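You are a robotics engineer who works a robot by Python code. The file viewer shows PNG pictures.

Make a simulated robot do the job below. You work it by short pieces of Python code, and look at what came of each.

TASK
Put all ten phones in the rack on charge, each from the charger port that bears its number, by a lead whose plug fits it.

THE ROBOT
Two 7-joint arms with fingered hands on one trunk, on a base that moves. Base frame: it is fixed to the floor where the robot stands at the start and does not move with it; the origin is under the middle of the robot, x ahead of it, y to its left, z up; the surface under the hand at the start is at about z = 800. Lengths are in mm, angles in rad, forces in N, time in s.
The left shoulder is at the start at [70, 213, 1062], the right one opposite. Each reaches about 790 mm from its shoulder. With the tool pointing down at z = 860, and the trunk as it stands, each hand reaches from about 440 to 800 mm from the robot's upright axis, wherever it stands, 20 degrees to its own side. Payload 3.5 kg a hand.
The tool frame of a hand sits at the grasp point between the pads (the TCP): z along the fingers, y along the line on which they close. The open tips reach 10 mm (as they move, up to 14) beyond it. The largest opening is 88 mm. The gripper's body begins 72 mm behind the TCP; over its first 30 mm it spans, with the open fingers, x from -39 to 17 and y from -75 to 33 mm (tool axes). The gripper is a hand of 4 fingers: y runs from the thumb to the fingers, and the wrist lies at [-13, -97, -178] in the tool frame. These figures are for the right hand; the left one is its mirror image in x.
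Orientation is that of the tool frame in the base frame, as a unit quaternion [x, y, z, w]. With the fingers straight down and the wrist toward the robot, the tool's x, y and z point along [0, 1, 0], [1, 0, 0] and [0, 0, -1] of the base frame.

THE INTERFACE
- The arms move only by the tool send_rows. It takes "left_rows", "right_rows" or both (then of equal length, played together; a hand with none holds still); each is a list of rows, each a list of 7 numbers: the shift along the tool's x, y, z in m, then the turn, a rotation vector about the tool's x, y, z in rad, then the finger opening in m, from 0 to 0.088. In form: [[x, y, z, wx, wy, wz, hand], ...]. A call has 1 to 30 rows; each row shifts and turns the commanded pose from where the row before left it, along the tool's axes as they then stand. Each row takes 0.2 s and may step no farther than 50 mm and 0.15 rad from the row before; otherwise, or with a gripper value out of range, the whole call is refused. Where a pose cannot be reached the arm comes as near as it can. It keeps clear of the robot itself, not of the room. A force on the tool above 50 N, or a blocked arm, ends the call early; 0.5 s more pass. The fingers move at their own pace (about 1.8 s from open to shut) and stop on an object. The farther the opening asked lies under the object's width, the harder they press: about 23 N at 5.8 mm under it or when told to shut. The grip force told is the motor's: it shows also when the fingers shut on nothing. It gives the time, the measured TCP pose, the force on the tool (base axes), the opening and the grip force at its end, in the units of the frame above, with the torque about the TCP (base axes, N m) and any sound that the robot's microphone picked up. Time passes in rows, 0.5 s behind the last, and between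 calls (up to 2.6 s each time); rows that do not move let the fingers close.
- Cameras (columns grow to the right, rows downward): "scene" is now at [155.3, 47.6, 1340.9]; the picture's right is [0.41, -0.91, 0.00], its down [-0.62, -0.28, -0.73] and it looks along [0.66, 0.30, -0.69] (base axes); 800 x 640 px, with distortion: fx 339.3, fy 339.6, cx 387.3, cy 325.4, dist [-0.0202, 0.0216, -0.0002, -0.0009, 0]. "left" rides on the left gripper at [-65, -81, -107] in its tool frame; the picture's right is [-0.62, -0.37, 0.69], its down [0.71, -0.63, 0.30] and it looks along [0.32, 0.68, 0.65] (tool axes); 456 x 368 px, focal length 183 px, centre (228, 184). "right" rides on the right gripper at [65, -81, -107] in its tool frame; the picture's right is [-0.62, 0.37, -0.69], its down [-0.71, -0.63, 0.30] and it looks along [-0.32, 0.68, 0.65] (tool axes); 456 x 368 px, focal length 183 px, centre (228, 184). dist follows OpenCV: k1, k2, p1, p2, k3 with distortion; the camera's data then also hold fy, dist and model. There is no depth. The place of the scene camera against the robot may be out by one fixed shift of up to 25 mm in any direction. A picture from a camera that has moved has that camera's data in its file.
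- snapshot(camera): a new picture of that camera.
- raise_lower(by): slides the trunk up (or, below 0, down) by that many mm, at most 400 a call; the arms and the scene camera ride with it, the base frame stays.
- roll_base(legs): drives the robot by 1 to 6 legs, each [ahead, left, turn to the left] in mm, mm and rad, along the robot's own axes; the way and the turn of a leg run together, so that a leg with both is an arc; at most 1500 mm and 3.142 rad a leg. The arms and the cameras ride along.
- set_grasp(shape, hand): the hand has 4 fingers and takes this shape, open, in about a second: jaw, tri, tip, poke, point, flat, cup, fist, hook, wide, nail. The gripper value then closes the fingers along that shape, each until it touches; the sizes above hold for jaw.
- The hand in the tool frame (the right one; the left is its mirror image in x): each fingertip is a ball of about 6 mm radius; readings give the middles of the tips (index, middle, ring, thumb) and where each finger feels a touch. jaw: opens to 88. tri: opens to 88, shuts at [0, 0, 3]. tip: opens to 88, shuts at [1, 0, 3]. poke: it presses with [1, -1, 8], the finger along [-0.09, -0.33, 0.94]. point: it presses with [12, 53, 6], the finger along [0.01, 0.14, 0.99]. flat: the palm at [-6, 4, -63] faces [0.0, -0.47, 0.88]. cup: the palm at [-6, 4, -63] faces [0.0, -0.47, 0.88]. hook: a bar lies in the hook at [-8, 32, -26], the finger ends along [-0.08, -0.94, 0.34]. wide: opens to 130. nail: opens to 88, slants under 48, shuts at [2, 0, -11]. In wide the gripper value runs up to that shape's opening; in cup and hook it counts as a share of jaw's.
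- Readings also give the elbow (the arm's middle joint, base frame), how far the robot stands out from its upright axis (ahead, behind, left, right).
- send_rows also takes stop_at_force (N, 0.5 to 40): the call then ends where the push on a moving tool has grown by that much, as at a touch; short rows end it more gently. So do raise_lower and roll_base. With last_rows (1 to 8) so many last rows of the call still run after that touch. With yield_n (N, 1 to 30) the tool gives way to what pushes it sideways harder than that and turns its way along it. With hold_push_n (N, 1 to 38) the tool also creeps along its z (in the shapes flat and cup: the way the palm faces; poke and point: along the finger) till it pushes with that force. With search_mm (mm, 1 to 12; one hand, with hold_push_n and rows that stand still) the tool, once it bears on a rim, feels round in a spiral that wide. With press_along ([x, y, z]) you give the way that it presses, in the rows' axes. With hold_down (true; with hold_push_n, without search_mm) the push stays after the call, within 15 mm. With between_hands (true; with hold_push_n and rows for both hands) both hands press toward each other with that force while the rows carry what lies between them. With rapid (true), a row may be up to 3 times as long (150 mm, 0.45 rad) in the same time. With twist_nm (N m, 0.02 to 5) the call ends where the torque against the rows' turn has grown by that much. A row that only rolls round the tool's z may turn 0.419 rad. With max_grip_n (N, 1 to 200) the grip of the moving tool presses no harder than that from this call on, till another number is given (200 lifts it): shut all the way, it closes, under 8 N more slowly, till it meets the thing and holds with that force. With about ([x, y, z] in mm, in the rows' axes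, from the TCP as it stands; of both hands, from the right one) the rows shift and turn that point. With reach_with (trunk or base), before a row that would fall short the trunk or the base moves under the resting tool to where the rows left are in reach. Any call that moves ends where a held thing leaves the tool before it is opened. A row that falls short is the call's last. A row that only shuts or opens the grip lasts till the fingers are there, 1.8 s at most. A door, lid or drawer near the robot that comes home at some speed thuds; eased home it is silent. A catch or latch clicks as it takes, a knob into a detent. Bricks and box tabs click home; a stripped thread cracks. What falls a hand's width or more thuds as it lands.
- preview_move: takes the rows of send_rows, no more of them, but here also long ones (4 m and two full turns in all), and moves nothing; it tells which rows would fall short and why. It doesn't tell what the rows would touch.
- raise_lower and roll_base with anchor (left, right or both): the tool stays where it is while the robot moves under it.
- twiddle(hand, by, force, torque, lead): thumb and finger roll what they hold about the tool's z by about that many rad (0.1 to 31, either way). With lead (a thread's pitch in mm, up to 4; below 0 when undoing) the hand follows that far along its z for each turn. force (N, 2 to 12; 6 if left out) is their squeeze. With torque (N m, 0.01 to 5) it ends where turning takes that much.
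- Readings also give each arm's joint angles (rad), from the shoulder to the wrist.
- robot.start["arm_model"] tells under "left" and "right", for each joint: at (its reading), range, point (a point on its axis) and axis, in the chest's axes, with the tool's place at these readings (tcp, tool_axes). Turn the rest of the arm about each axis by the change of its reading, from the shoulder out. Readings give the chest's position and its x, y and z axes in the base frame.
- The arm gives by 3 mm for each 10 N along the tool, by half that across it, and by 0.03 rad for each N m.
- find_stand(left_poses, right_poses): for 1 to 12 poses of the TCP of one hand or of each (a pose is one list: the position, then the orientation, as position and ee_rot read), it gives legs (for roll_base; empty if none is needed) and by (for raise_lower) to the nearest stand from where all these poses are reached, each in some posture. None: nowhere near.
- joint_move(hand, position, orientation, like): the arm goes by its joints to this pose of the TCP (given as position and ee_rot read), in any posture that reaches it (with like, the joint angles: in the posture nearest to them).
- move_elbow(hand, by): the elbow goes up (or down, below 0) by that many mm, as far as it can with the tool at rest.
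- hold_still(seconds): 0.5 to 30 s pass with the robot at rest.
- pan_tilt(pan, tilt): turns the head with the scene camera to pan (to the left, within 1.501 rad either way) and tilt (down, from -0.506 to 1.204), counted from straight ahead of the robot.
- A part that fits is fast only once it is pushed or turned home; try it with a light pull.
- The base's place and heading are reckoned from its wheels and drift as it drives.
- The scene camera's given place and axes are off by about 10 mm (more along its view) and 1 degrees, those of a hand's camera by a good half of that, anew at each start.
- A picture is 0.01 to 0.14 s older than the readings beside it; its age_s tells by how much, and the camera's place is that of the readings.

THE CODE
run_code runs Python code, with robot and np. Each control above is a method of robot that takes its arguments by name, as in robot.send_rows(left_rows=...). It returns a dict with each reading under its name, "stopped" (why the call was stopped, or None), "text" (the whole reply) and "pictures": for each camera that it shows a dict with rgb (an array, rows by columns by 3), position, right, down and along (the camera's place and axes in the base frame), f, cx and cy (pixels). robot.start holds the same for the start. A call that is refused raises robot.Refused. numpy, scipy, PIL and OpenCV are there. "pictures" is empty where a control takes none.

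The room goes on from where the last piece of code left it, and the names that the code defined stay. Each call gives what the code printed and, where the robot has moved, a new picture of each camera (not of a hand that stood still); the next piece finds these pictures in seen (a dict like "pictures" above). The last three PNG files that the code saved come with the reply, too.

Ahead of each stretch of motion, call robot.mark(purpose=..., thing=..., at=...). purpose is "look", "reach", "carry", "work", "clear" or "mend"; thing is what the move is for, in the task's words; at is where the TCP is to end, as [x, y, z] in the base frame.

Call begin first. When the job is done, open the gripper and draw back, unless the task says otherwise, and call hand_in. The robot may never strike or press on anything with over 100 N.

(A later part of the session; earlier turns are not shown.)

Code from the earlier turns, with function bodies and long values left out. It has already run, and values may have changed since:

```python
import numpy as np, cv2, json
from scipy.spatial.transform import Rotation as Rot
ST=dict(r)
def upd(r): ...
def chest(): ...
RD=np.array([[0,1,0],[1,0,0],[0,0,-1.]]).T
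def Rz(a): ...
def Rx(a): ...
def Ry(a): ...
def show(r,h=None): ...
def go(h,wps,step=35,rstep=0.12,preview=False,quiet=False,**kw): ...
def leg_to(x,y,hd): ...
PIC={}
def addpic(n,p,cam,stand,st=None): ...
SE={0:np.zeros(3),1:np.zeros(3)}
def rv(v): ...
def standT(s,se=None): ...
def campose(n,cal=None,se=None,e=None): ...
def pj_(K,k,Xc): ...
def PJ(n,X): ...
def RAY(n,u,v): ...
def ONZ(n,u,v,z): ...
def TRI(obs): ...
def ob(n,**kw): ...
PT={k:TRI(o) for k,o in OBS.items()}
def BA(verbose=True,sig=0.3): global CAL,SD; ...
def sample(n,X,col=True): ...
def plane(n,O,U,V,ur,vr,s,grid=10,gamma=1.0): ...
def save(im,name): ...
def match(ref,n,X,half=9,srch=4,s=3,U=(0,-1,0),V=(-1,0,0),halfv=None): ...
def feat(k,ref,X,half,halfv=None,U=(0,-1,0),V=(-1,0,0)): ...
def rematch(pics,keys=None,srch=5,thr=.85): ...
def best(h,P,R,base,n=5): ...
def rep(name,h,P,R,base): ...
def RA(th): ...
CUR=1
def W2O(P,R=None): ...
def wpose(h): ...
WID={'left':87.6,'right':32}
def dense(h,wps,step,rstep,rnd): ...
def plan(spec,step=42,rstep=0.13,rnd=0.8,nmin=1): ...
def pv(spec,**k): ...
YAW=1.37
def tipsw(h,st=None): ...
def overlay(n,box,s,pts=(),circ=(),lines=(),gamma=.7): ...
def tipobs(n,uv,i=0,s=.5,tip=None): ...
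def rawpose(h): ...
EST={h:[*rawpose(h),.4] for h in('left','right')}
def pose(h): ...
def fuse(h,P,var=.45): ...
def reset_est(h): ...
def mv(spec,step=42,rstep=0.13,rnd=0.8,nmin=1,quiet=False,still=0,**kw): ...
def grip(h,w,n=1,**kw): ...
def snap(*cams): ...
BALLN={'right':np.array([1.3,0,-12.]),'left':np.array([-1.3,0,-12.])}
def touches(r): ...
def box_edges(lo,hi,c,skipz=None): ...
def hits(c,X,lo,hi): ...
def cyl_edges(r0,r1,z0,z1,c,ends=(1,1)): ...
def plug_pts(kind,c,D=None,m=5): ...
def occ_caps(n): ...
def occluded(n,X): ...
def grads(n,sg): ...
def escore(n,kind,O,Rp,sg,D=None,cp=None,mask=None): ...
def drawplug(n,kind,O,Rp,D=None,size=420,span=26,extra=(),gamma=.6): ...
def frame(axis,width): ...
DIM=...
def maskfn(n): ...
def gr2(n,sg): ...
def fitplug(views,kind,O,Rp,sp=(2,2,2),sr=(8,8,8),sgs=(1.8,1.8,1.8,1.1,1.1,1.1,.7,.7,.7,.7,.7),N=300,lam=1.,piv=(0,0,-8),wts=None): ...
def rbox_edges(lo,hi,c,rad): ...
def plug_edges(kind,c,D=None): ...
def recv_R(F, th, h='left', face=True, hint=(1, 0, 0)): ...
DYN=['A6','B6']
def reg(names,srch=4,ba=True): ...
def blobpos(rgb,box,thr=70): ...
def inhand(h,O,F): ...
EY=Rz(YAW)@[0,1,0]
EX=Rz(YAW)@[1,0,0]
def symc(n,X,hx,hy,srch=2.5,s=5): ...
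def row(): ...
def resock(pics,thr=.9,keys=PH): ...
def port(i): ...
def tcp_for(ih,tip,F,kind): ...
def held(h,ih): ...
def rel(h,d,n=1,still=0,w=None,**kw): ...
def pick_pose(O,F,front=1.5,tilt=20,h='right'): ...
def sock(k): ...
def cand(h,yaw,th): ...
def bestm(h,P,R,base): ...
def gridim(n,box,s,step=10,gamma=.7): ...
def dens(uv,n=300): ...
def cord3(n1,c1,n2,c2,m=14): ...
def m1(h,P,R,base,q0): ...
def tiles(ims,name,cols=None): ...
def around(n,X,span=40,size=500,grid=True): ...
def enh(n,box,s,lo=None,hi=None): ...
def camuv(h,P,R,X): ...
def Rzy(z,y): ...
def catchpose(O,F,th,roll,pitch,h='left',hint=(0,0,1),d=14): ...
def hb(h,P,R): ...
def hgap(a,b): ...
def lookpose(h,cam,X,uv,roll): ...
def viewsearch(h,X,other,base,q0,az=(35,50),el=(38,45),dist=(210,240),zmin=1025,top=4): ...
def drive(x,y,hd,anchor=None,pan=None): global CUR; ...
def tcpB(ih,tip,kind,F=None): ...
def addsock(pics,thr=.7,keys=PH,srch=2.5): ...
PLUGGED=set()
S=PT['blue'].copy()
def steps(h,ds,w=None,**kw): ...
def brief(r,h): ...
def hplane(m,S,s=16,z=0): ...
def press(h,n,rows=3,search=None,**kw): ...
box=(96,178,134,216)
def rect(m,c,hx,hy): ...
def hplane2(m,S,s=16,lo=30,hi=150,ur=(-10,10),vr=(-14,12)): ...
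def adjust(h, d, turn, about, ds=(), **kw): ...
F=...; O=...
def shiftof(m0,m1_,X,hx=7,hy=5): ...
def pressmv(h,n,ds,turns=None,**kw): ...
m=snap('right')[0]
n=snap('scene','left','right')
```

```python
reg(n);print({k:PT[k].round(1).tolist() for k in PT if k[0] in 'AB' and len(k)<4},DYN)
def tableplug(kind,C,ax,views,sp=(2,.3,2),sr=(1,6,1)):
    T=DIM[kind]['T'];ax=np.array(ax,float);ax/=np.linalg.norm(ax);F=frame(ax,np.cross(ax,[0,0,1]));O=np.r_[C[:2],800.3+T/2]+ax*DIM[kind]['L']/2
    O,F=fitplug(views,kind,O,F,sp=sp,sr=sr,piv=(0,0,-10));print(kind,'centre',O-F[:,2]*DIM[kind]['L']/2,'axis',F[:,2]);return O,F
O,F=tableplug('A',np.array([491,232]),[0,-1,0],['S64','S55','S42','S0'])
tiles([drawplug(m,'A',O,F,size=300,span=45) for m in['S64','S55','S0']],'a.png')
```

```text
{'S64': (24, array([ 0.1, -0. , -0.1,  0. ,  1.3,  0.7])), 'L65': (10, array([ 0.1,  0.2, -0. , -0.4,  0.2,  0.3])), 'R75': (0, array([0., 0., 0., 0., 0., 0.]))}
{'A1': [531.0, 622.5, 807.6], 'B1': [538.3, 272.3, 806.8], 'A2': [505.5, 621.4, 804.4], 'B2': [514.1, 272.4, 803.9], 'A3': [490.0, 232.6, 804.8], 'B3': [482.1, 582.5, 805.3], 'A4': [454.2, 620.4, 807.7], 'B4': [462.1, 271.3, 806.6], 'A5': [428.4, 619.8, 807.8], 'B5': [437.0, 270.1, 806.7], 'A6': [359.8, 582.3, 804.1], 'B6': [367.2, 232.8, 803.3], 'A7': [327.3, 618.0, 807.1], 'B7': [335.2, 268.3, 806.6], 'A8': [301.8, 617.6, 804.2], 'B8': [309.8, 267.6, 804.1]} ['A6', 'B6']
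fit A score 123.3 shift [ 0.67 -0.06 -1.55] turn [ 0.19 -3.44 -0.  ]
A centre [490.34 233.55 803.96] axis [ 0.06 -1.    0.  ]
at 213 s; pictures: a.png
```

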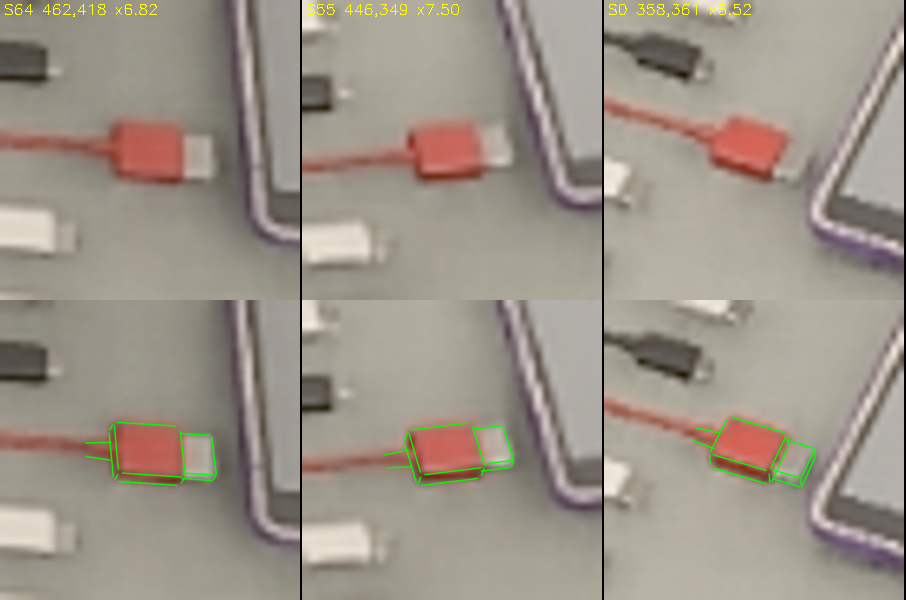

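```python
def nailpose(h,O,F,kind,back=0,hint=(1,0,0)):
    C=O-F[:,2]*(DIM[kind]['L']/2+back);y=np.r_[F[:2,0],0];y*=np.sign(y@np.array(hint));R=Rzy([0,0,-1],y)
    return np.r_[C[:2],811.5]-R@BALLN[h],R
Pp,Rp=nailpose('left',O,F,'A');print(Pp,Rp.T)
Rs_=Rz(-25)@Rx(22)@RD
W={'left':[(np.array([610,520,1075.]),cand('left',-60,5),20),(np.array([510,340,1000.]),Rz(-15)@RD,20),(Pp+[0,0,60],Rp,20)],
   'right':[(np.array([580,330,1070.]),Rz(0)@Rx(25)@RD,20),(np.array([470,120,1030.]),Rz(-15)@Rx(22)@RD,20),(np.array([420,20,980.]),Rs_,20)]}
def simgap(W,**k):
    rows=plan(W,**k);cur={h:rawpose(h) for h in('left','right')};g=[]
    for i in range(len(list(rows.values())[0])):
        for a in rows:
            h=a[:-5];P,R=cur[h];q=rows[a][i];cur[h]=(P+R@np.array(q[:3])*1000,R@rv(q[3:6]))
        g.append(round(hgap(('left',*cur['left']),('right',*cur['right']))))
    print('gaps',g)
simgap(W);pv(W)
```

```text
[490.26 234.85 799.5 ] [[-0.06  1.    0.  ]
 [ 1.    0.06  0.  ]
 [ 0.    0.   -1.  ]]
gaps [59, 71, 84, 98, 113, 125, 130, 122, 108, 95, 83, 76, 79, 91, 103, 110, 110]
17 rows: ['every row is in reach']
at 213 s; pictures: scene
```

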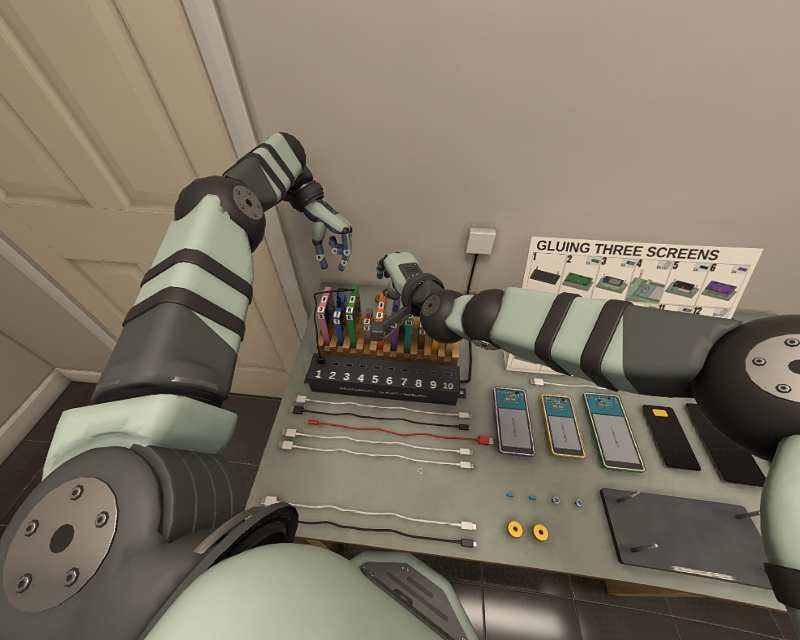

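```python
def mv(spec,step=42,rstep=0.13,rnd=0.8,nmin=1,quiet=False,still=0,**kw):
    rows=plan(spec,step,rstep,rnd,nmin)
    for a in rows: rows[a]+=[[0,0,0,0,0,0,rows[a][-1][6]]]*still
    n=len(list(rows.values())[0])
    for i in range(0,n,30):
        r=upd(robot.send_rows(**{a:b[i:i+30] for a,b in rows.items()},**kw))
        if r['stopped']: break
    for h in spec:
        WID[h]=spec[h][-1][2];Pt,Rt=W2O(spec[h][-1][0],spec[h][-1][1]);Pm,Rm=rawpose(h)
        er=np.degrees(Rot.from_matrix(Rm@Rt.T).as_rotvec());d=np.linalg.norm(Pt-EST[h][0])
        if r['stopped'] or 'hold_push_n' in kw or 'yield_n' in kw or np.linalg.norm(Pm-Pt)>3.5: reset_est(h)
        else: EST[h]=[Pt,Rm,EST[h][2]+(min(d,20)*.01)**2+(.004*d)**2];fuse(h,Pm)
        if not quiet: brief(r,h);print('   err',(Pm-Pt).round(1),er.round(1),'q',np.round(r[h+'_joint angles'],1).tolist())
    return r
def shape(h,s):
    r=upd(robot.set_grasp(shape=s,hand=h));WID[h]=88;return r
def mark(p,t,at): robot.mark(purpose=p,thing=t,at=[round(float(x),1) for x in at])
mark('reach','red lead for phone 2',Pp)
r=mv(W);shape('left','nail');shape('right','tri')
r=mv({'left':[(Pp+[0,0,40],Rp,40),(Pp+[0,0,22],Rp,26)],'right':[(np.array([420,20,980.]),Rs_,26)]},nmin=5)
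n=snap('scene','left','right');DYN+=['A3','B3'] if 'A3' not in DYN else [];reg(n)
O,F=tableplug('A',O-F[:,2]*9.9,F[:,2],[n[1]],sp=(1.5,.2,1.5),sr=(.5,3,.5))
tiles([drawplug(m,'A',O,F,size=300,span=45) for m in n[:2]],'a.png')
```

```text
left [491.6 233.4 858. ] F [0.7, 0.4, 0.2] w 18.2 g 0.0 t 217.8  []
   err [ 1.5 -1.7 -1.7] [0.2 0.  0. ] q [1.8, -0.3, 0.8, 1.8, 1.2, 0.3, 1.0]
right [419.5  17.6 980.4] F [-0.3, -0.7, 0.1] w 22.0 g 0.0 t 217.8  []
   err [-0.6 -2.6  0.4] [ 0.  -0.2 -0.1] q [2.1, 1.1, 0.8, 2.2, 0.6, 0.4, -0.5]
left [489.9 234.2 821.8] F [-0.5, -0.1, -0.5] w 26.5 g 0.0 t 222.4  []
   err [-0.7 -1.3  0.5] [0.2 0.  0. ] q [1.7, -0.3, 0.7, 1.7, 1.2, 0.4, 0.9]
right [420.1  20.2 980.2] F [-0.4, 0.1, 0.0] w 24.8 g 0.0 t 222.4  []
   err [0.2 0.4 0.4] [ 0.  -0.2 -0.1] q [2.1, 1.1, 0.8, 2.2, 0.6, 0.4, -0.5]
snap ['S65', 'L66', 'R76']
{'S65': (9, array([0.1, 0. , 0.1, 0.2, 1.5, 1. ])), 'L66': (2, array([ 0.2,  0.3, -0. ,  0.3,  0.7,  0.1])), 'R76': (0, array([0., 0., 0., 0., 0., 0.]))}
fit A score 52.9 shift [-0.65 -0.02 -1.01] turn [ 0.01 -1.63 -0.02]
A centre [490.93 234.6  803.91] axis [ 0.09 -1.    0.  ]
at 222 s; pictures: scene, right, left, a.png
```

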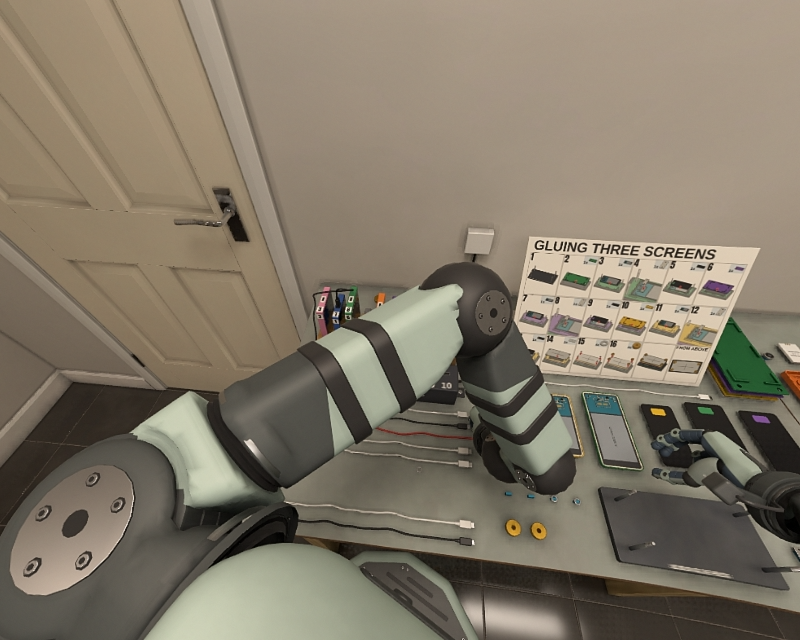

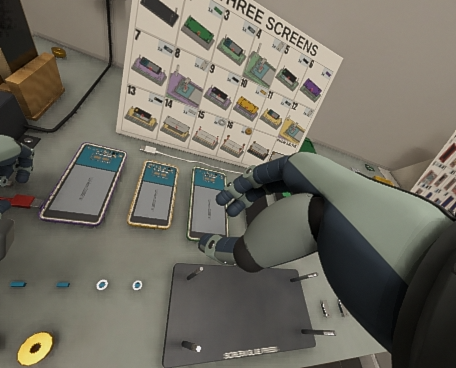

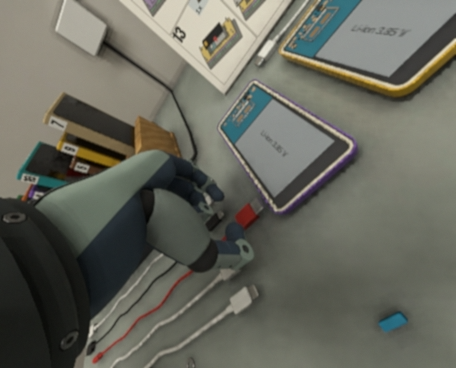

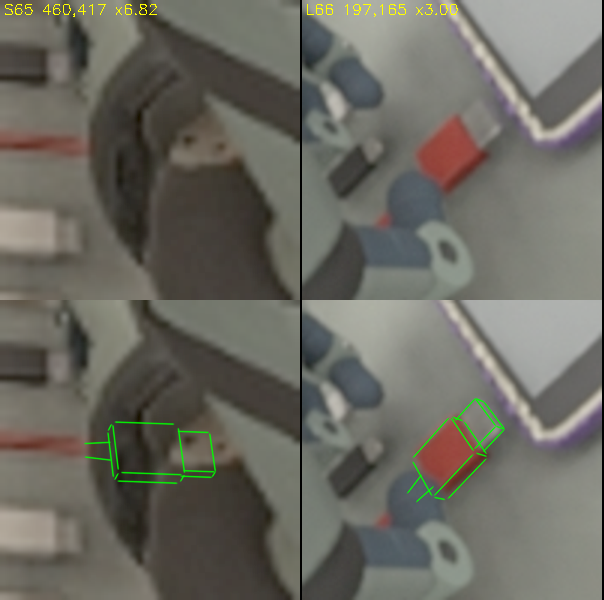

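```python
print(ST['right_fingertips'])
def nailpick(h,Pp,Rp,w):
    mv({h:[(Pp+[0,0,8],Rp,w),(Pp,Rp,w,5)]},step=14,quiet=True)
    z=[0,0,0,0,0,0]
    r=upd(robot.send_rows(**{h+'_rows':[z+[w/1000]]*5},hold_push_n=3));reset_est(h);brief(r,h)
    r=upd(robot.send_rows(**{h+'_rows':[z+[0]]*5},hold_push_n=3,max_grip_n=5));WID[h]=0;reset_est(h);brief(r,h)
    r=steps(h,[[0,0,8]]*3);print(ST[h+'_fingertips']);return r
Pp,Rp=nailpose('left',O,F,'A');r=nailpick('left',Pp,Rp,26)
n=snap('left','right');tiles([around(m,Pp+[0,0,25],50,400,False) for m in n],'a.png')
```

```text
[[7.0, 18.7, 4.1], [-7.0, 18.7, 3.4], [-20.8, -4.4, -44.8], [0.1, -20.2, 2.8]]
left [490.8 236.7 795. ] F [0.8, 1.5, 2.9] w 27.0 g 0.1 t 224.6  ['left_mean force: [0.21, 0.37, 1.23]', 'left_touch: [[-4.4, 15.7, -4.7], -, -, -]']
left [491.8 236.6 794.7] F [-0.9, 0.7, 4.5] w 13.5 g 5.0 t 226.7  ['left_mean force: [0.49, 0.07, 2.38]', 'left_touch: [[-1.7, 9.0, -7.9], -, -, [-2.6, -9.5, -10.7]]']
left [490.7 237.2 816.4] F [0.1, 0.2, 0.2] w 13.5 g 4.8 t 227.7  ['left_touch: [[-1.2, 6.8, -10.5], -, -, [-2.2, -8.9, -12.8]]']
   moved [-1.11  0.59 21.7 ]
[[-2.1, 11.5, -10.1], [6.6, -2.4, -47.8], [20.6, -4.9, -54.1], [-1.6, -13.6, -12.5]]
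snap ['L67', 'R77']
at 228 s; pictures: scene, left, a.png
```

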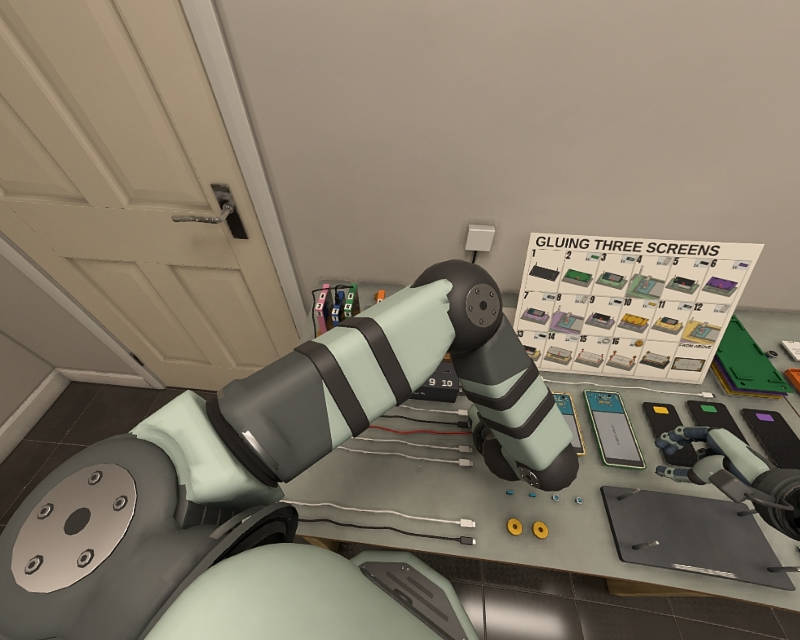

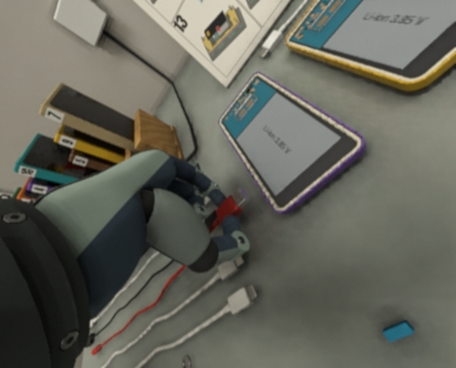

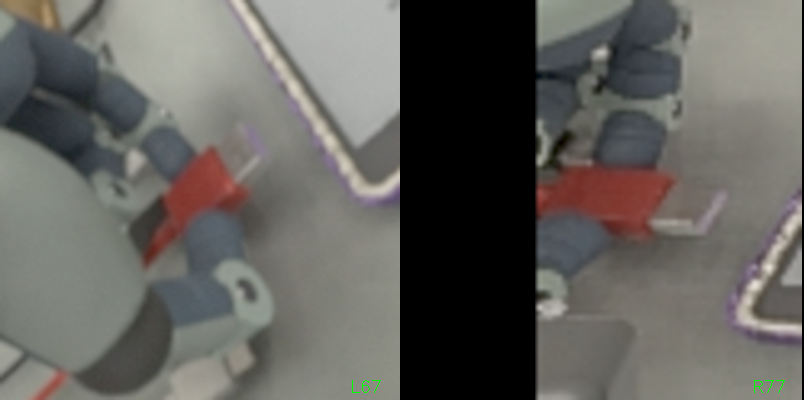

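```python
Rh=Rx(-35)@RD
W={'left':[(np.array([490,290,920.]),Rx(-12)@RD,0),(np.array([492,410,1070.]),Rx(-28)@RD,0),(np.array([490,465,1150.]),Rh,0,30),(np.array([485,470,1230.]),Rh,0,25)]}
pv(W);print(m1('left',np.array([485,470,1230.]),Rh,(74,390,1213,5),[2.3,.3,-.8,1.9,0,0,0]))
```

```text
15 rows: ['left hand would fall short: row 6, 7, 8, 9, 10, 11, 12 (row 6: joint 4 at its end (1 is at the shoulder); short by 40.0 mm and 0.052 rad; the last pose is in reach with the trunk moved by -50.0 mm; with reach_with the robot looks for a place from which the rows are in reach)']
0.3
at 228 s; pictures: scene
```

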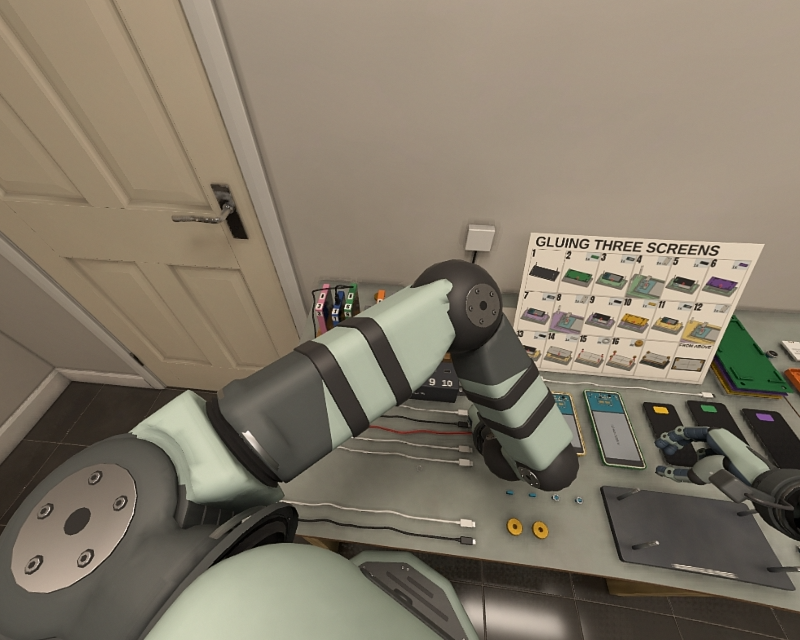

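```python
Rh=Rz(-50)@Rx(-35)@RD
W={'left':[(np.array([490,290,920.]),Rz(-20)@Rx(-12)@RD,0),(np.array([478,400,1060.]),Rz(-48)@Rx(-28)@RD,0),(np.array([455,460,1150.]),Rh,0,30),(np.array([440,460,1235.]),Rh,0,25)]}
rows=plan(W);r=robot.preview_move(**rows);ok='every row' in r['text'];print(r['text'][:300])
if ok:
    mark('carry','red lead for phone 2',[440,460,1235]);r=mv(W,step=36)
    r=drive(74,390,5,'left');r=upd(robot.pan_tilt(pan=0.1,tilt=0.9))
    n=snap('scene','left','right');reg(n,srch=14);reg(n);print(SE[CUR])
```

```text
every row is in reach
left fingertips at the last pose, as now bent (base frame): [[450.0, 453.0, 1244.0], [464.0, 481.0, 1269.0], [473.0, 493.0, 1266.0], [434.0, 473.0, 1245.0]]
left [ 438.9  462.3 1235. ] F [0.5, -0.4, -0.6] w 11.4 g 5.0 t 232.3  ['left_touch: [[-2.2, 7.2, -9.9], -, -, [-1.1, -8.4, -10.8]]']
   err [-1.2  2.5  0. ] [-0.1 -0.3  0.3] q [2.6, 1.5, 1.5, 2.3, 1.2, -0.8, -0.5]
left [438.4, 463.0, 1233.2] [0.895, 0.327, -0.285, 0.104] F [-1.1, -0.5, 0.5] T [-0.01, -0.03, 0.01] w 11.0 g 5.2 q [2.279, 0.843, 1.41, 1.963, 0.67, -0.787, -0.565] elb [272.9, 824.1, 1348.0]
right [555.0, 238.6, 981.9] [0.667, 0.72, 0.13, -0.14] F [-0.2, -0.3, 0.8] T [-0.01, -0.03, 0.0] w 23.7 g 0.0 q [2.168, 1.129, 0.77, 2.253, 0.585, 0.358, -0.499] elb [324.1, -60.8, 1274.6]
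t 237.1 stopped None ['left_touch: [[-1.8, 6.3, -10.2], -, -, [-2.4, -9.3, -11.1]]']
stand 3 [ 79.7 388.    0.1]
snap ['S66', 'L68', 'R78']
{'S66': (25, array([-0.4,  0. , -0.1, -0.3, -1.8,  0.4])), 'L68': (10, array([ 0.2, -0.2,  0.4,  0.9,  0.4,  0.1])), 'R78': (11, array([ 0.1, -0. ,  0.2,  0.4, -0.1, -0.1]))}
{'S66': (25, array([-0.4,  0. , -0.1, -0.3, -1.8,  0.4])), 'L68': (9, array([ 0.2, -0.2,  0.5,  0.7,  0.4,  0.1])), 'R78': (12, array([ 0.1, -0. ,  0.2,  0.4, -0.1, -0.1]))}
[ 0.39  0.19 -4.92]
at 239 s; pictures: scene, right, left
```

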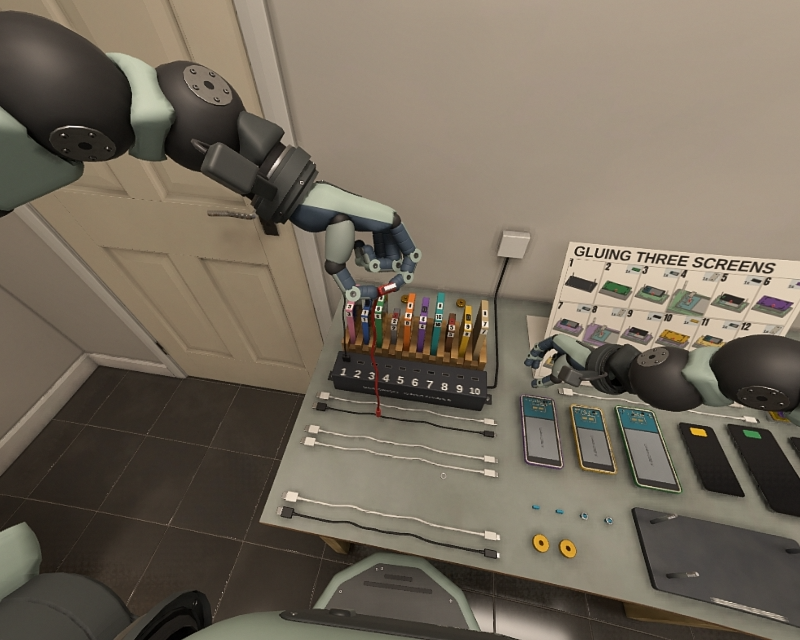

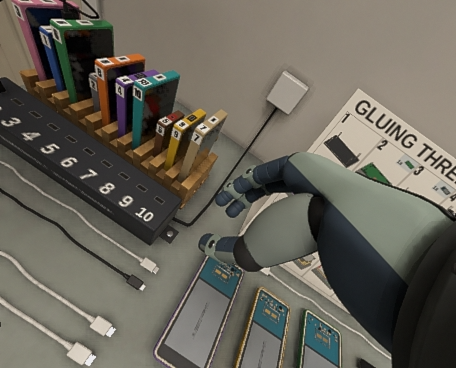

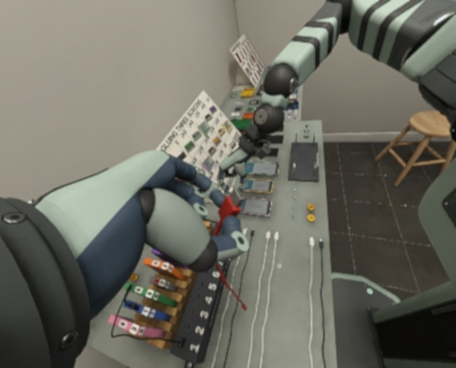

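```python
X=TRI({'S66':(379,412.5),'L68':(244,307)});print(X)
Rk=Rz(5)@Rx(20)@RD;Pk=X+[0,0,5]-3*Rk[:,2]
W={'right':[(np.array([510,360,960.]),Rk,28),(Pk+[0,-40,14],Rk,28,25)]};simgap(W)
mark('reach','barrel plug for phone 2',Pk)
r=mv(W,still=3)
n=snap('scene','left','right');reg(n)
tiles([around(m,X+[0,0,15],50,520) for m in n],'a.png')
```

```text
[474.   487.37 898.48]
gaps [196, 172, 150, 137, 134, 136, 130, 127, 126]
right [474.  444.3 921.1] F [-0.1, -0.5, 1.2] w 25.3 g 0.0 t 241.8  ['right_mean force: [-0.03, -0.1, 0.27]']
   err [-0.1 -2.9  1.1] [0.1 0.1 0.1] q [1.9, 0.1, 1.0, 2.2, 0.9, 0.8, 0.5]
snap ['S67', 'L69', 'R79']
{'S67': (16, array([-0.3,  0. , -0. , -0.4, -1.7,  0.7])), 'L69': (6, array([-0.4, -0.1, -0.1, -0. , -0.6,  0.3])), 'R79': (12, array([ 0.6,  0.1, -0.3,  0.2,  0.4, -0.8]))}
at 242 s; pictures: scene, right, a.png
```

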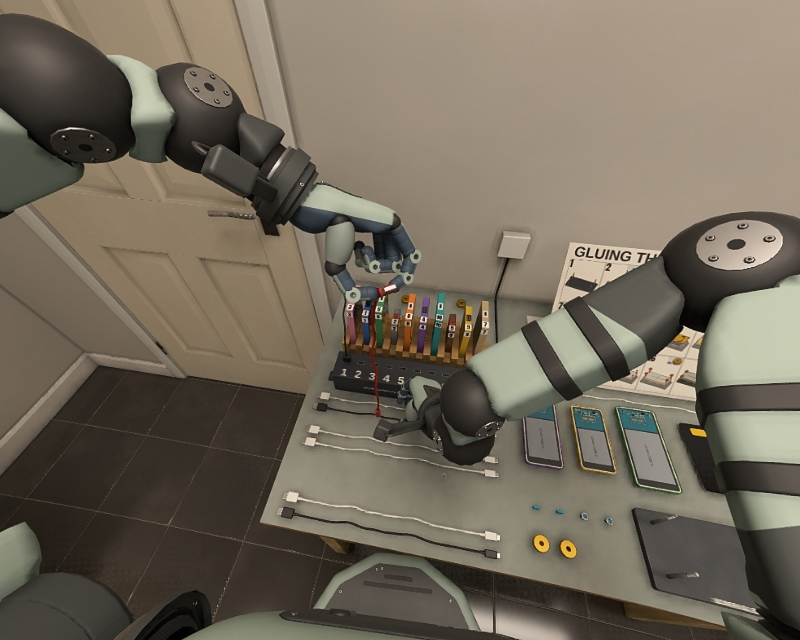

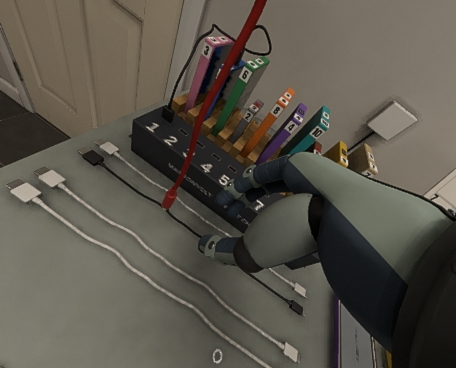

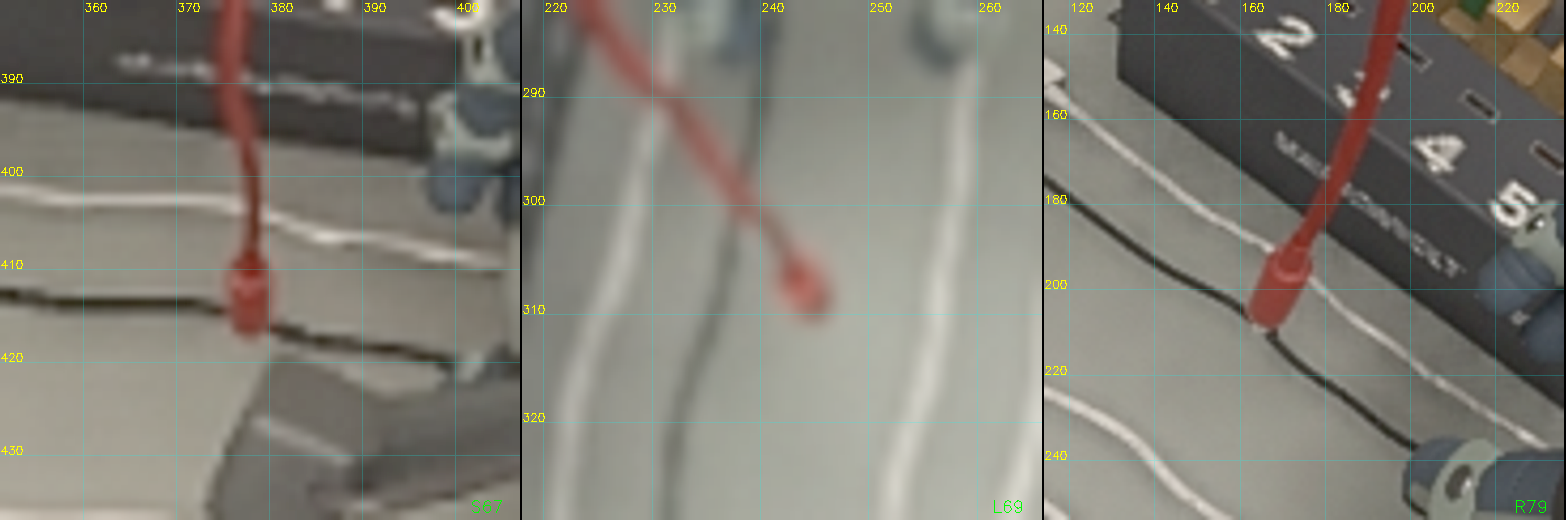

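```python
Cc=TRI({'S67':(377.8,412.7),'L69':(244,307.3),'R79':(168.8,200)});print(Cc)
for az in([0,0,-1],[-.1,0,-1],[.1,0,-1]):
    O,F=fitplug(['S67','L69','R79'],'P',Cc+[0,0,-10],frame(az,[1,0,0]),sp=(1.5,1.5,3),sr=(7,7,.1),piv=(0,0,-10));print(O,F[:,2])
C=cord3('R79',[(173,191),(180,178),(187,162),(192,146),(196,130),(208,100),(224,68),(238,45)],'S67',[(378,408),(378.3,403),(377.5,397),(375.8,390),(376,382),(375.5,370),(374,355)],m=9);print(C.round(1))
tiles([drawplug(m,'P',O,F,size=360,span=22) for m in n],'a.png')
```

```text
[472.49 489.48 901.53]
fit P score 79.7 shift [-0.04 -0.   -1.29] turn [ 0.11 -2.32  0.  ]
[472.04 489.5  892.83] [-0.04  0.   -1.  ]
fit P score 80.2 shift [-0.78 -0.09 -0.72] turn [ 0.03  2.53 -0.  ]
[472.23 489.58 892.29] [-0.06  0.   -1.  ]
fit P score 77.7 shift [ 0.8   0.1  -1.81] turn [ 0.26 -7.33 -0.  ]
[471.83 489.42 893.36] [-0.03  0.   -1.  ]
[[ 479.6  491.4  905.2    1.2    0. ]
 [ 465.3  485.7  951.6    0.    48.8]
 [ 488.9  494.6  944.2    0.1   75.1]
 [ 476.5  491.6  973.4    0.6  107. ]
 [ 466.   488.5  994.1    0.4  130.4]
 [ 466.2  488.4 1003.9    0.   140.2]
 [ 466.5  488.  1012.2    0.   148.6]
 [ 467.8  487.7 1019.1    0.   155.6]
 [ 475.2  489.1 1023.7    0.   164.5]]
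at 242 s; pictures: a.png
```

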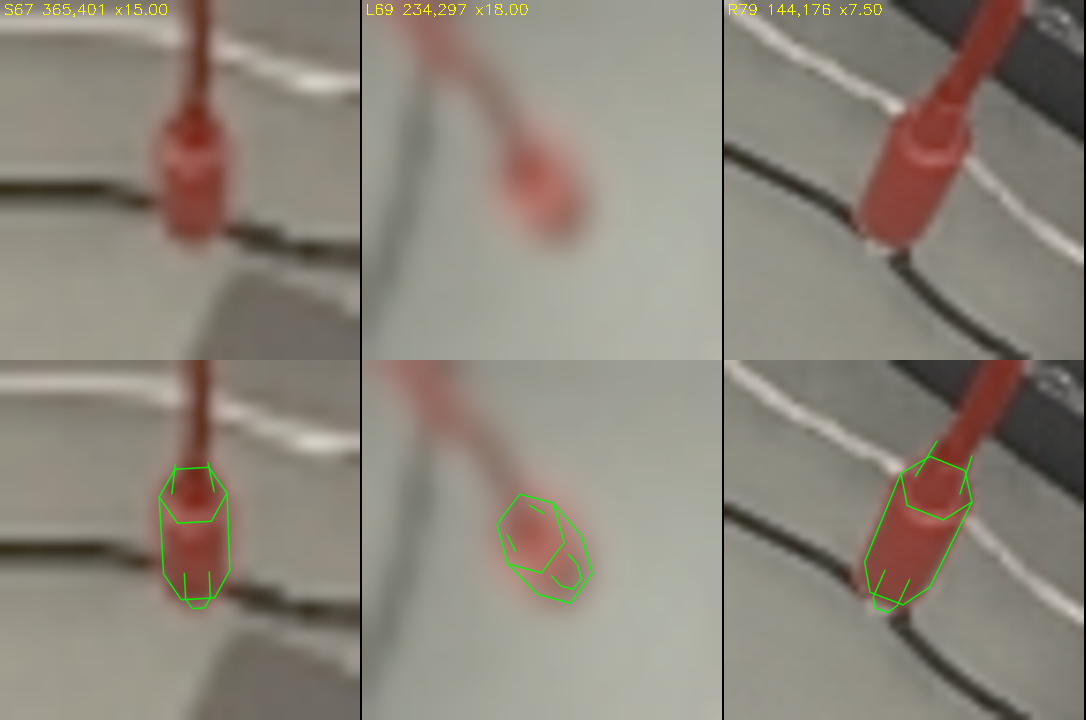

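```python
O=np.array([472.1,489.5,892.7]);F=frame([-.04,0,-1],[1,0,0])
Rk=Rz(YAW)@Ry(2)@Rx(18)@RD;Pk=O-13.5*F[:,2]-Rk@[0,-1,3.3]
r=mv({'right':[(Pk+[0,-14,2],Rk,24),(Pk,Rk,22,7)]},step=16,still=1)
n=snap('scene','left','right');reg(n)
O,F=fitplug(n,'P',O,F,sp=(1.5,1.5,1.5),sr=(4,4,.1),piv=(0,0,-10));ih=inhand('right',O,F);print('pinch pt',ih[0]-13.5*ih[1][:,2],ST['right_fingertips'])
tiles([drawplug(m,'P',O,F,size=360,span=30) for m in n],'a.png')
```

```text
right [474.4 488.8 908.3] F [0.1, 0.1, -0.1] w 20.9 g 0.0 t 243.0  []
   err [ 1.7  0.6 -2.5] [-0.3 -0.  -0.1] q [1.9, -0.1, 1.0, 2.0, 1.0, 0.6, 0.7]
snap ['S68', 'L70', 'R80']
{'S68': (17, array([-0.3,  0. , -0. , -0.5, -1.5,  0.6])), 'L70': (7, array([-0.4,  0.2,  0.2, -0.4, -0.6,  0.8])), 'R80': (12, array([-0.4,  0.6,  0.4,  0. , -1.2,  0.4]))}
fit P score 33.0 shift [-0.01 -0.8   0.16] turn [ 0.64 -0.   -0.  ]
in hand right [-3.49 -2.1  15.52] axis [-0.29 -0.01  0.96] width [-0.02  1.    0.  ]
pinch pt [ 0.46 -2.01  2.61] [[6.8, 15.9, 4.1], [-8.2, 17.1, 2.9], [-20.8, -4.4, -44.8], [-0.3, -17.8, 2.5]]
at 243 s; pictures: scene, right, a.png
```

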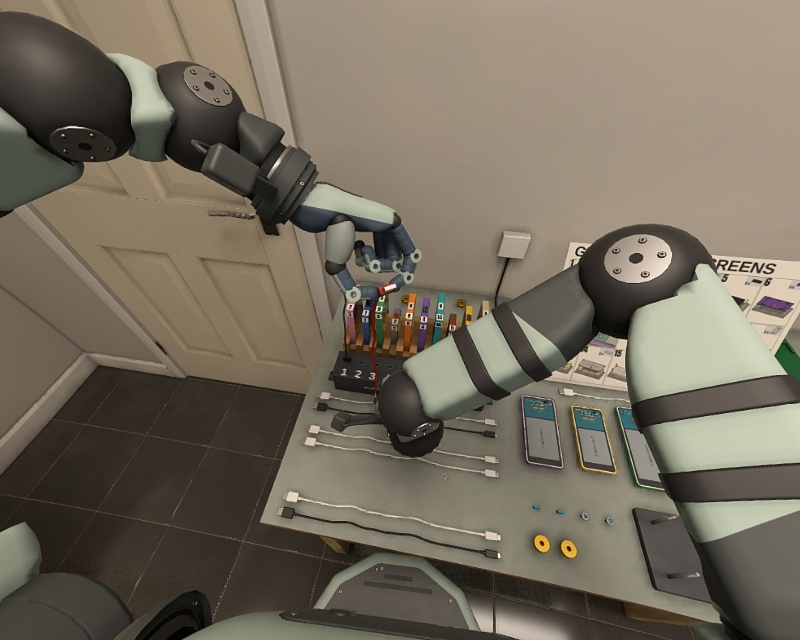

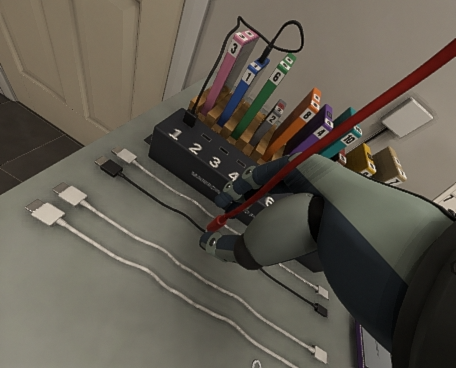

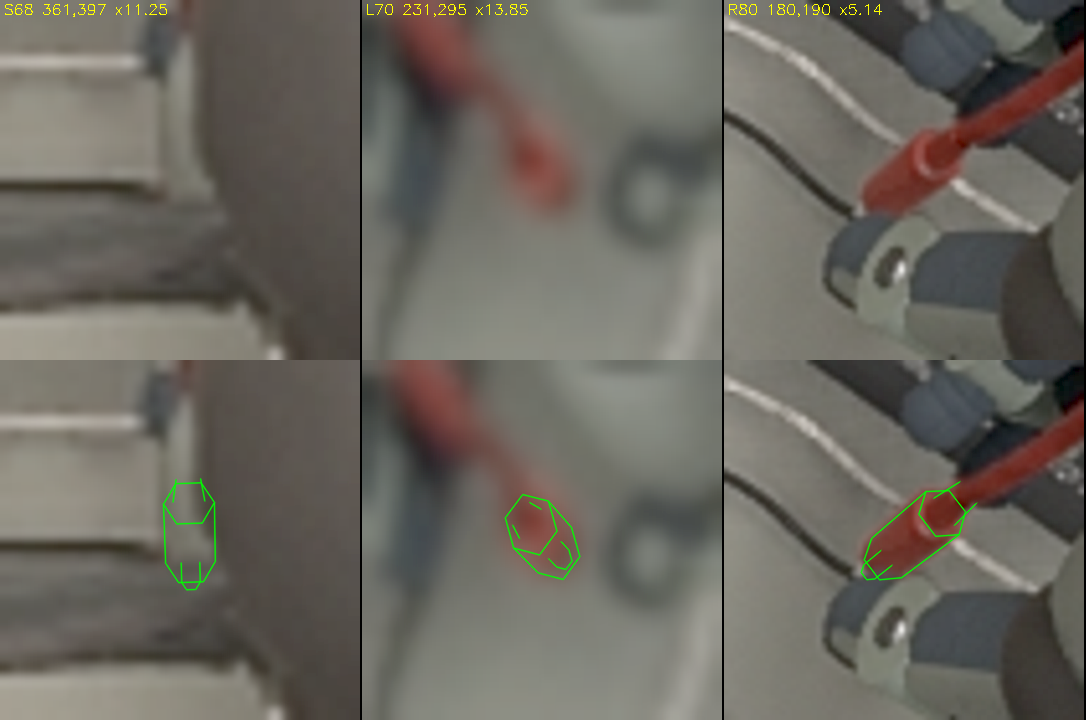

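```python
O,F=fitplug(['R79','R80','L70','S67'],'P',O,F,sp=(1.5,1.5,2.5),sr=(4,4,.1),piv=(0,0,-10));ih=inhand('right',O,F);print('pinch pt',ih[0]-13.5*ih[1][:,2])
def grip(h,w,n=1,**kw):
    r=upd(robot.send_rows(**{h+'_rows':[[0,0,0,0,0,0,w/1000]]*n},**kw));WID[h]=w;brief(r,h);print('   tips',ST[h+'_fingertips']);return r
r=grip('right',0,1,max_grip_n=20)
n=snap('left','right');reg(n)
O,F=fitplug(n,'P',O,F,sp=(1.5,1.5,1.5),sr=(8,8,.1),piv=(0,0,-13));ih=inhand('right',O,F);print('pinch pt',ih[0]-13.5*ih[1][:,2])
tiles([drawplug(m,'P',O,F,size=400,span=30) for m in n],'a.png')
```

```text
fit P score 93.8 shift [0.76 0.38 1.  ] turn [-0.1  -0.48 -0.  ]
in hand right [-4.18 -1.44 16.36] axis [-0.29 -0.02  0.96] width [-0.03  1.    0.01]
pinch pt [-0.2  -1.23  3.46]
right [474.7 489.1 908.3] F [-0.4, -0.7, 0.6] w 0.0 g 19.5 t 244.5  ['right_mean force: [-0.11, -0.14, 0.03]', 'right_touch: [[2.6, 9.0, -8.2], [-3.7, 7.2, 0.2], -, -]']
   tips [[7.9, 3.5, 3.1], [-7.9, 3.7, 2.2], [-20.8, -5.0, -48.1], [0.1, -0.4, 1.3]]
snap ['L71', 'R81']
{'L71': (7, array([-0.3,  0.1,  0.1, -0.4, -0.5,  0.7])), 'R81': (12, array([-0.2,  0.6,  0.3,  0. , -1. ,  0.3]))}
fit P score 12.2 shift [-0.58 -0.03  0.34] turn [ 4.53 -3.98  0.  ]
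in hand right [-3.2  -2.92 16.91] axis [-0.22 -0.08  0.97] width [-0.04  1.    0.08]
pinch pt [-0.29 -1.8   3.78]
at 245 s; pictures: scene, right, a.png
```

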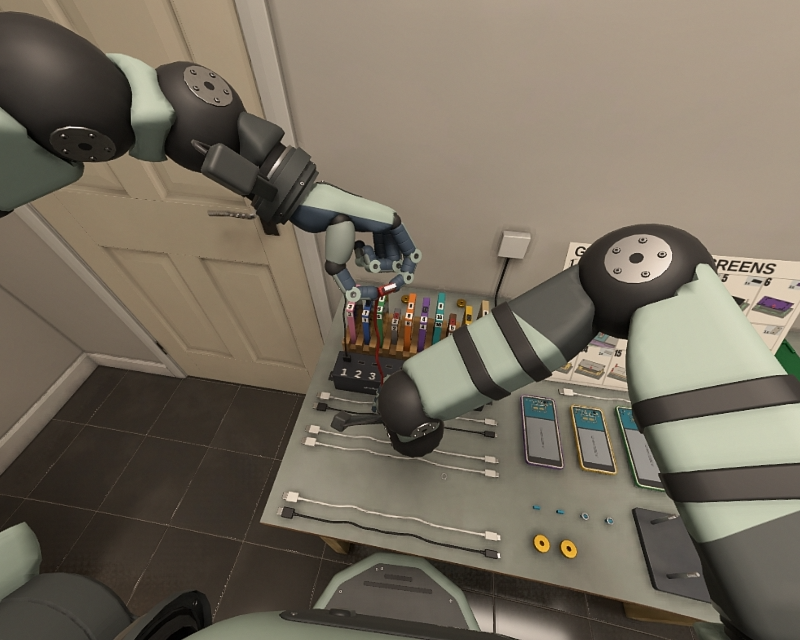

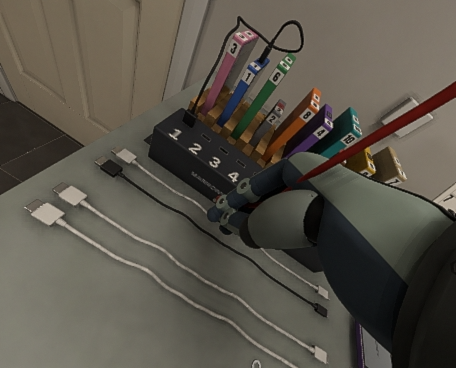

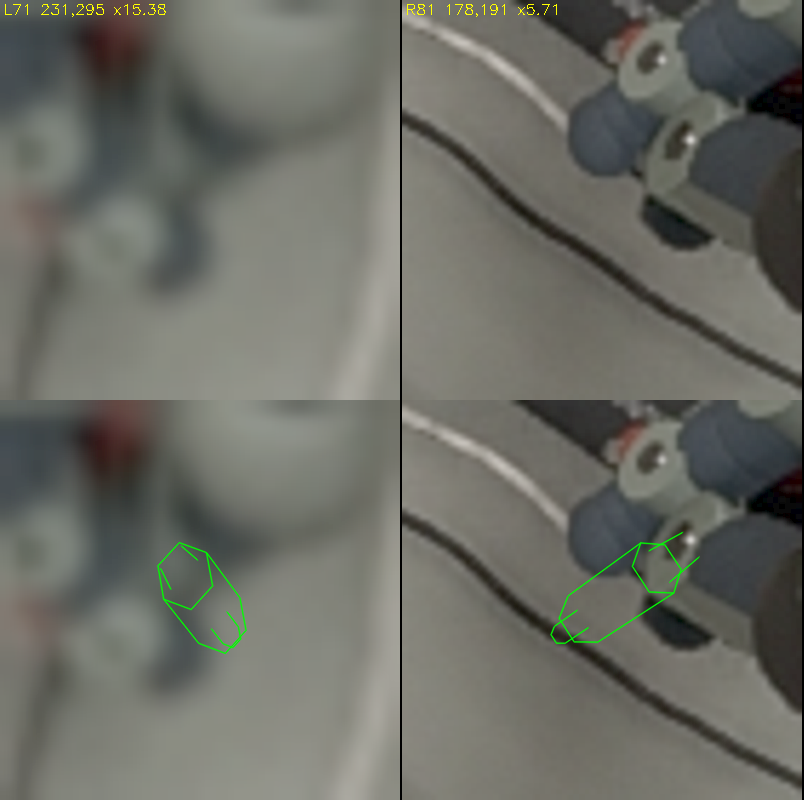

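```python
mark('mend','barrel plug for phone 2',Pk)
r=grip('right',22,5)
n=snap('left','right');reg(n)
tiles([around(m,O+[0,0,15],45,500) for m in n],'a.png')
```

```text
right [474.8 489.1 908.3] F [-0.8, -0.8, 0.7] w 24.9 g 0.1 t 247.9  ['right_mean force: [-0.05, -0.27, 0.64]', 'right_touch: [[4.0, 30.4, -15.1], [-2.1, 34.6, -6.2], -, -]']
   tips [[7.5, 15.7, 2.6], [-6.8, 17.5, 2.7], [-20.9, -6.5, -47.0], [0.2, -17.9, 2.1]]
snap ['L72', 'R82']
{'L72': (7, array([-0.2,  0.1,  0. , -0.1, -0.3,  0.6])), 'R82': (12, array([-0.7,  0.4,  0.3,  0.2, -0.8, -1.5]))}
at 249 s; pictures: scene, right, a.png
```

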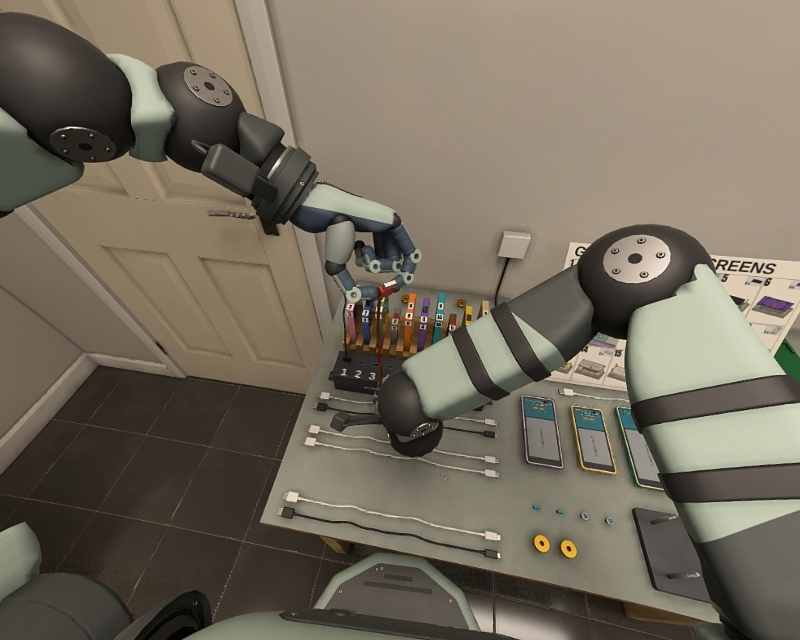

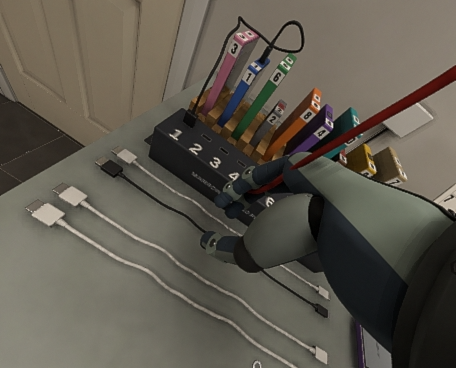

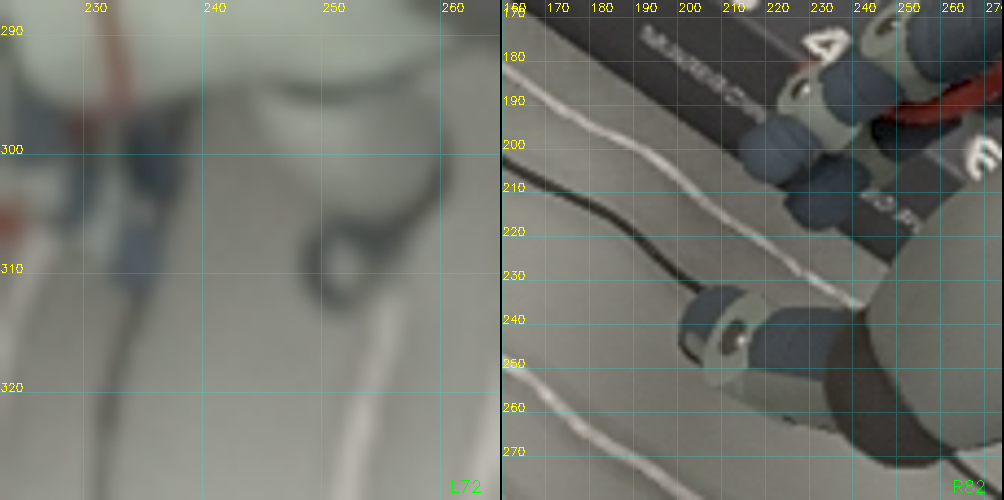

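```python
r=steps('left',[[0,0,-8]])
shape('right','tip');r=upd(robot.hold_still(seconds=1.5));brief(r,'right');brief(r,'left')
n=snap('scene','left','right');reg(n)
tiles([around(m,O+[0,0,15],55,500) for m in n[1:]]+[around(n[0],wpose('left')[0],45,500)],'a.png')
```

```text
left [ 438.3  463.4 1227.5] F [0.4, -0.4, -0.4] w 11.7 g 5.4 t 250.4  ['left_touch: [[-0.5, 6.7, -8.7], -, -, [-1.0, -8.8, -10.7]]']
   moved [ 0.07  1.26 -6.43]
right [474.8 489.2 908.1] F [-1.2, 0.1, 1.2] w 78.0 g 0.1 t 253.2  ['right_mean force: [-0.14, 0.02, -0.08]']
left [ 438.3  463.4 1227.5] F [0.1, -0.1, -0.3] w 11.7 g 4.8 t 253.2  ['left_mean force: [0.09, -0.15, -0.09]', 'left_touch: [[-0.6, 7.1, -8.9], -, -, [-0.9, -9.7, -11.2]]']
snap ['S69', 'L73', 'R83']
{'S69': (16, array([-0.3,  0. ,  0. , -0.4, -1.2,  0.8])), 'L73': (8, array([ 0.4,  0.2,  0.3, -0.2,  0.6, -0.6])), 'R83': (12, array([-0.3,  0.3,  0.3,  0.3, -0.5, -1.3]))}
at 254 s; pictures: scene, right, left, a.png
```

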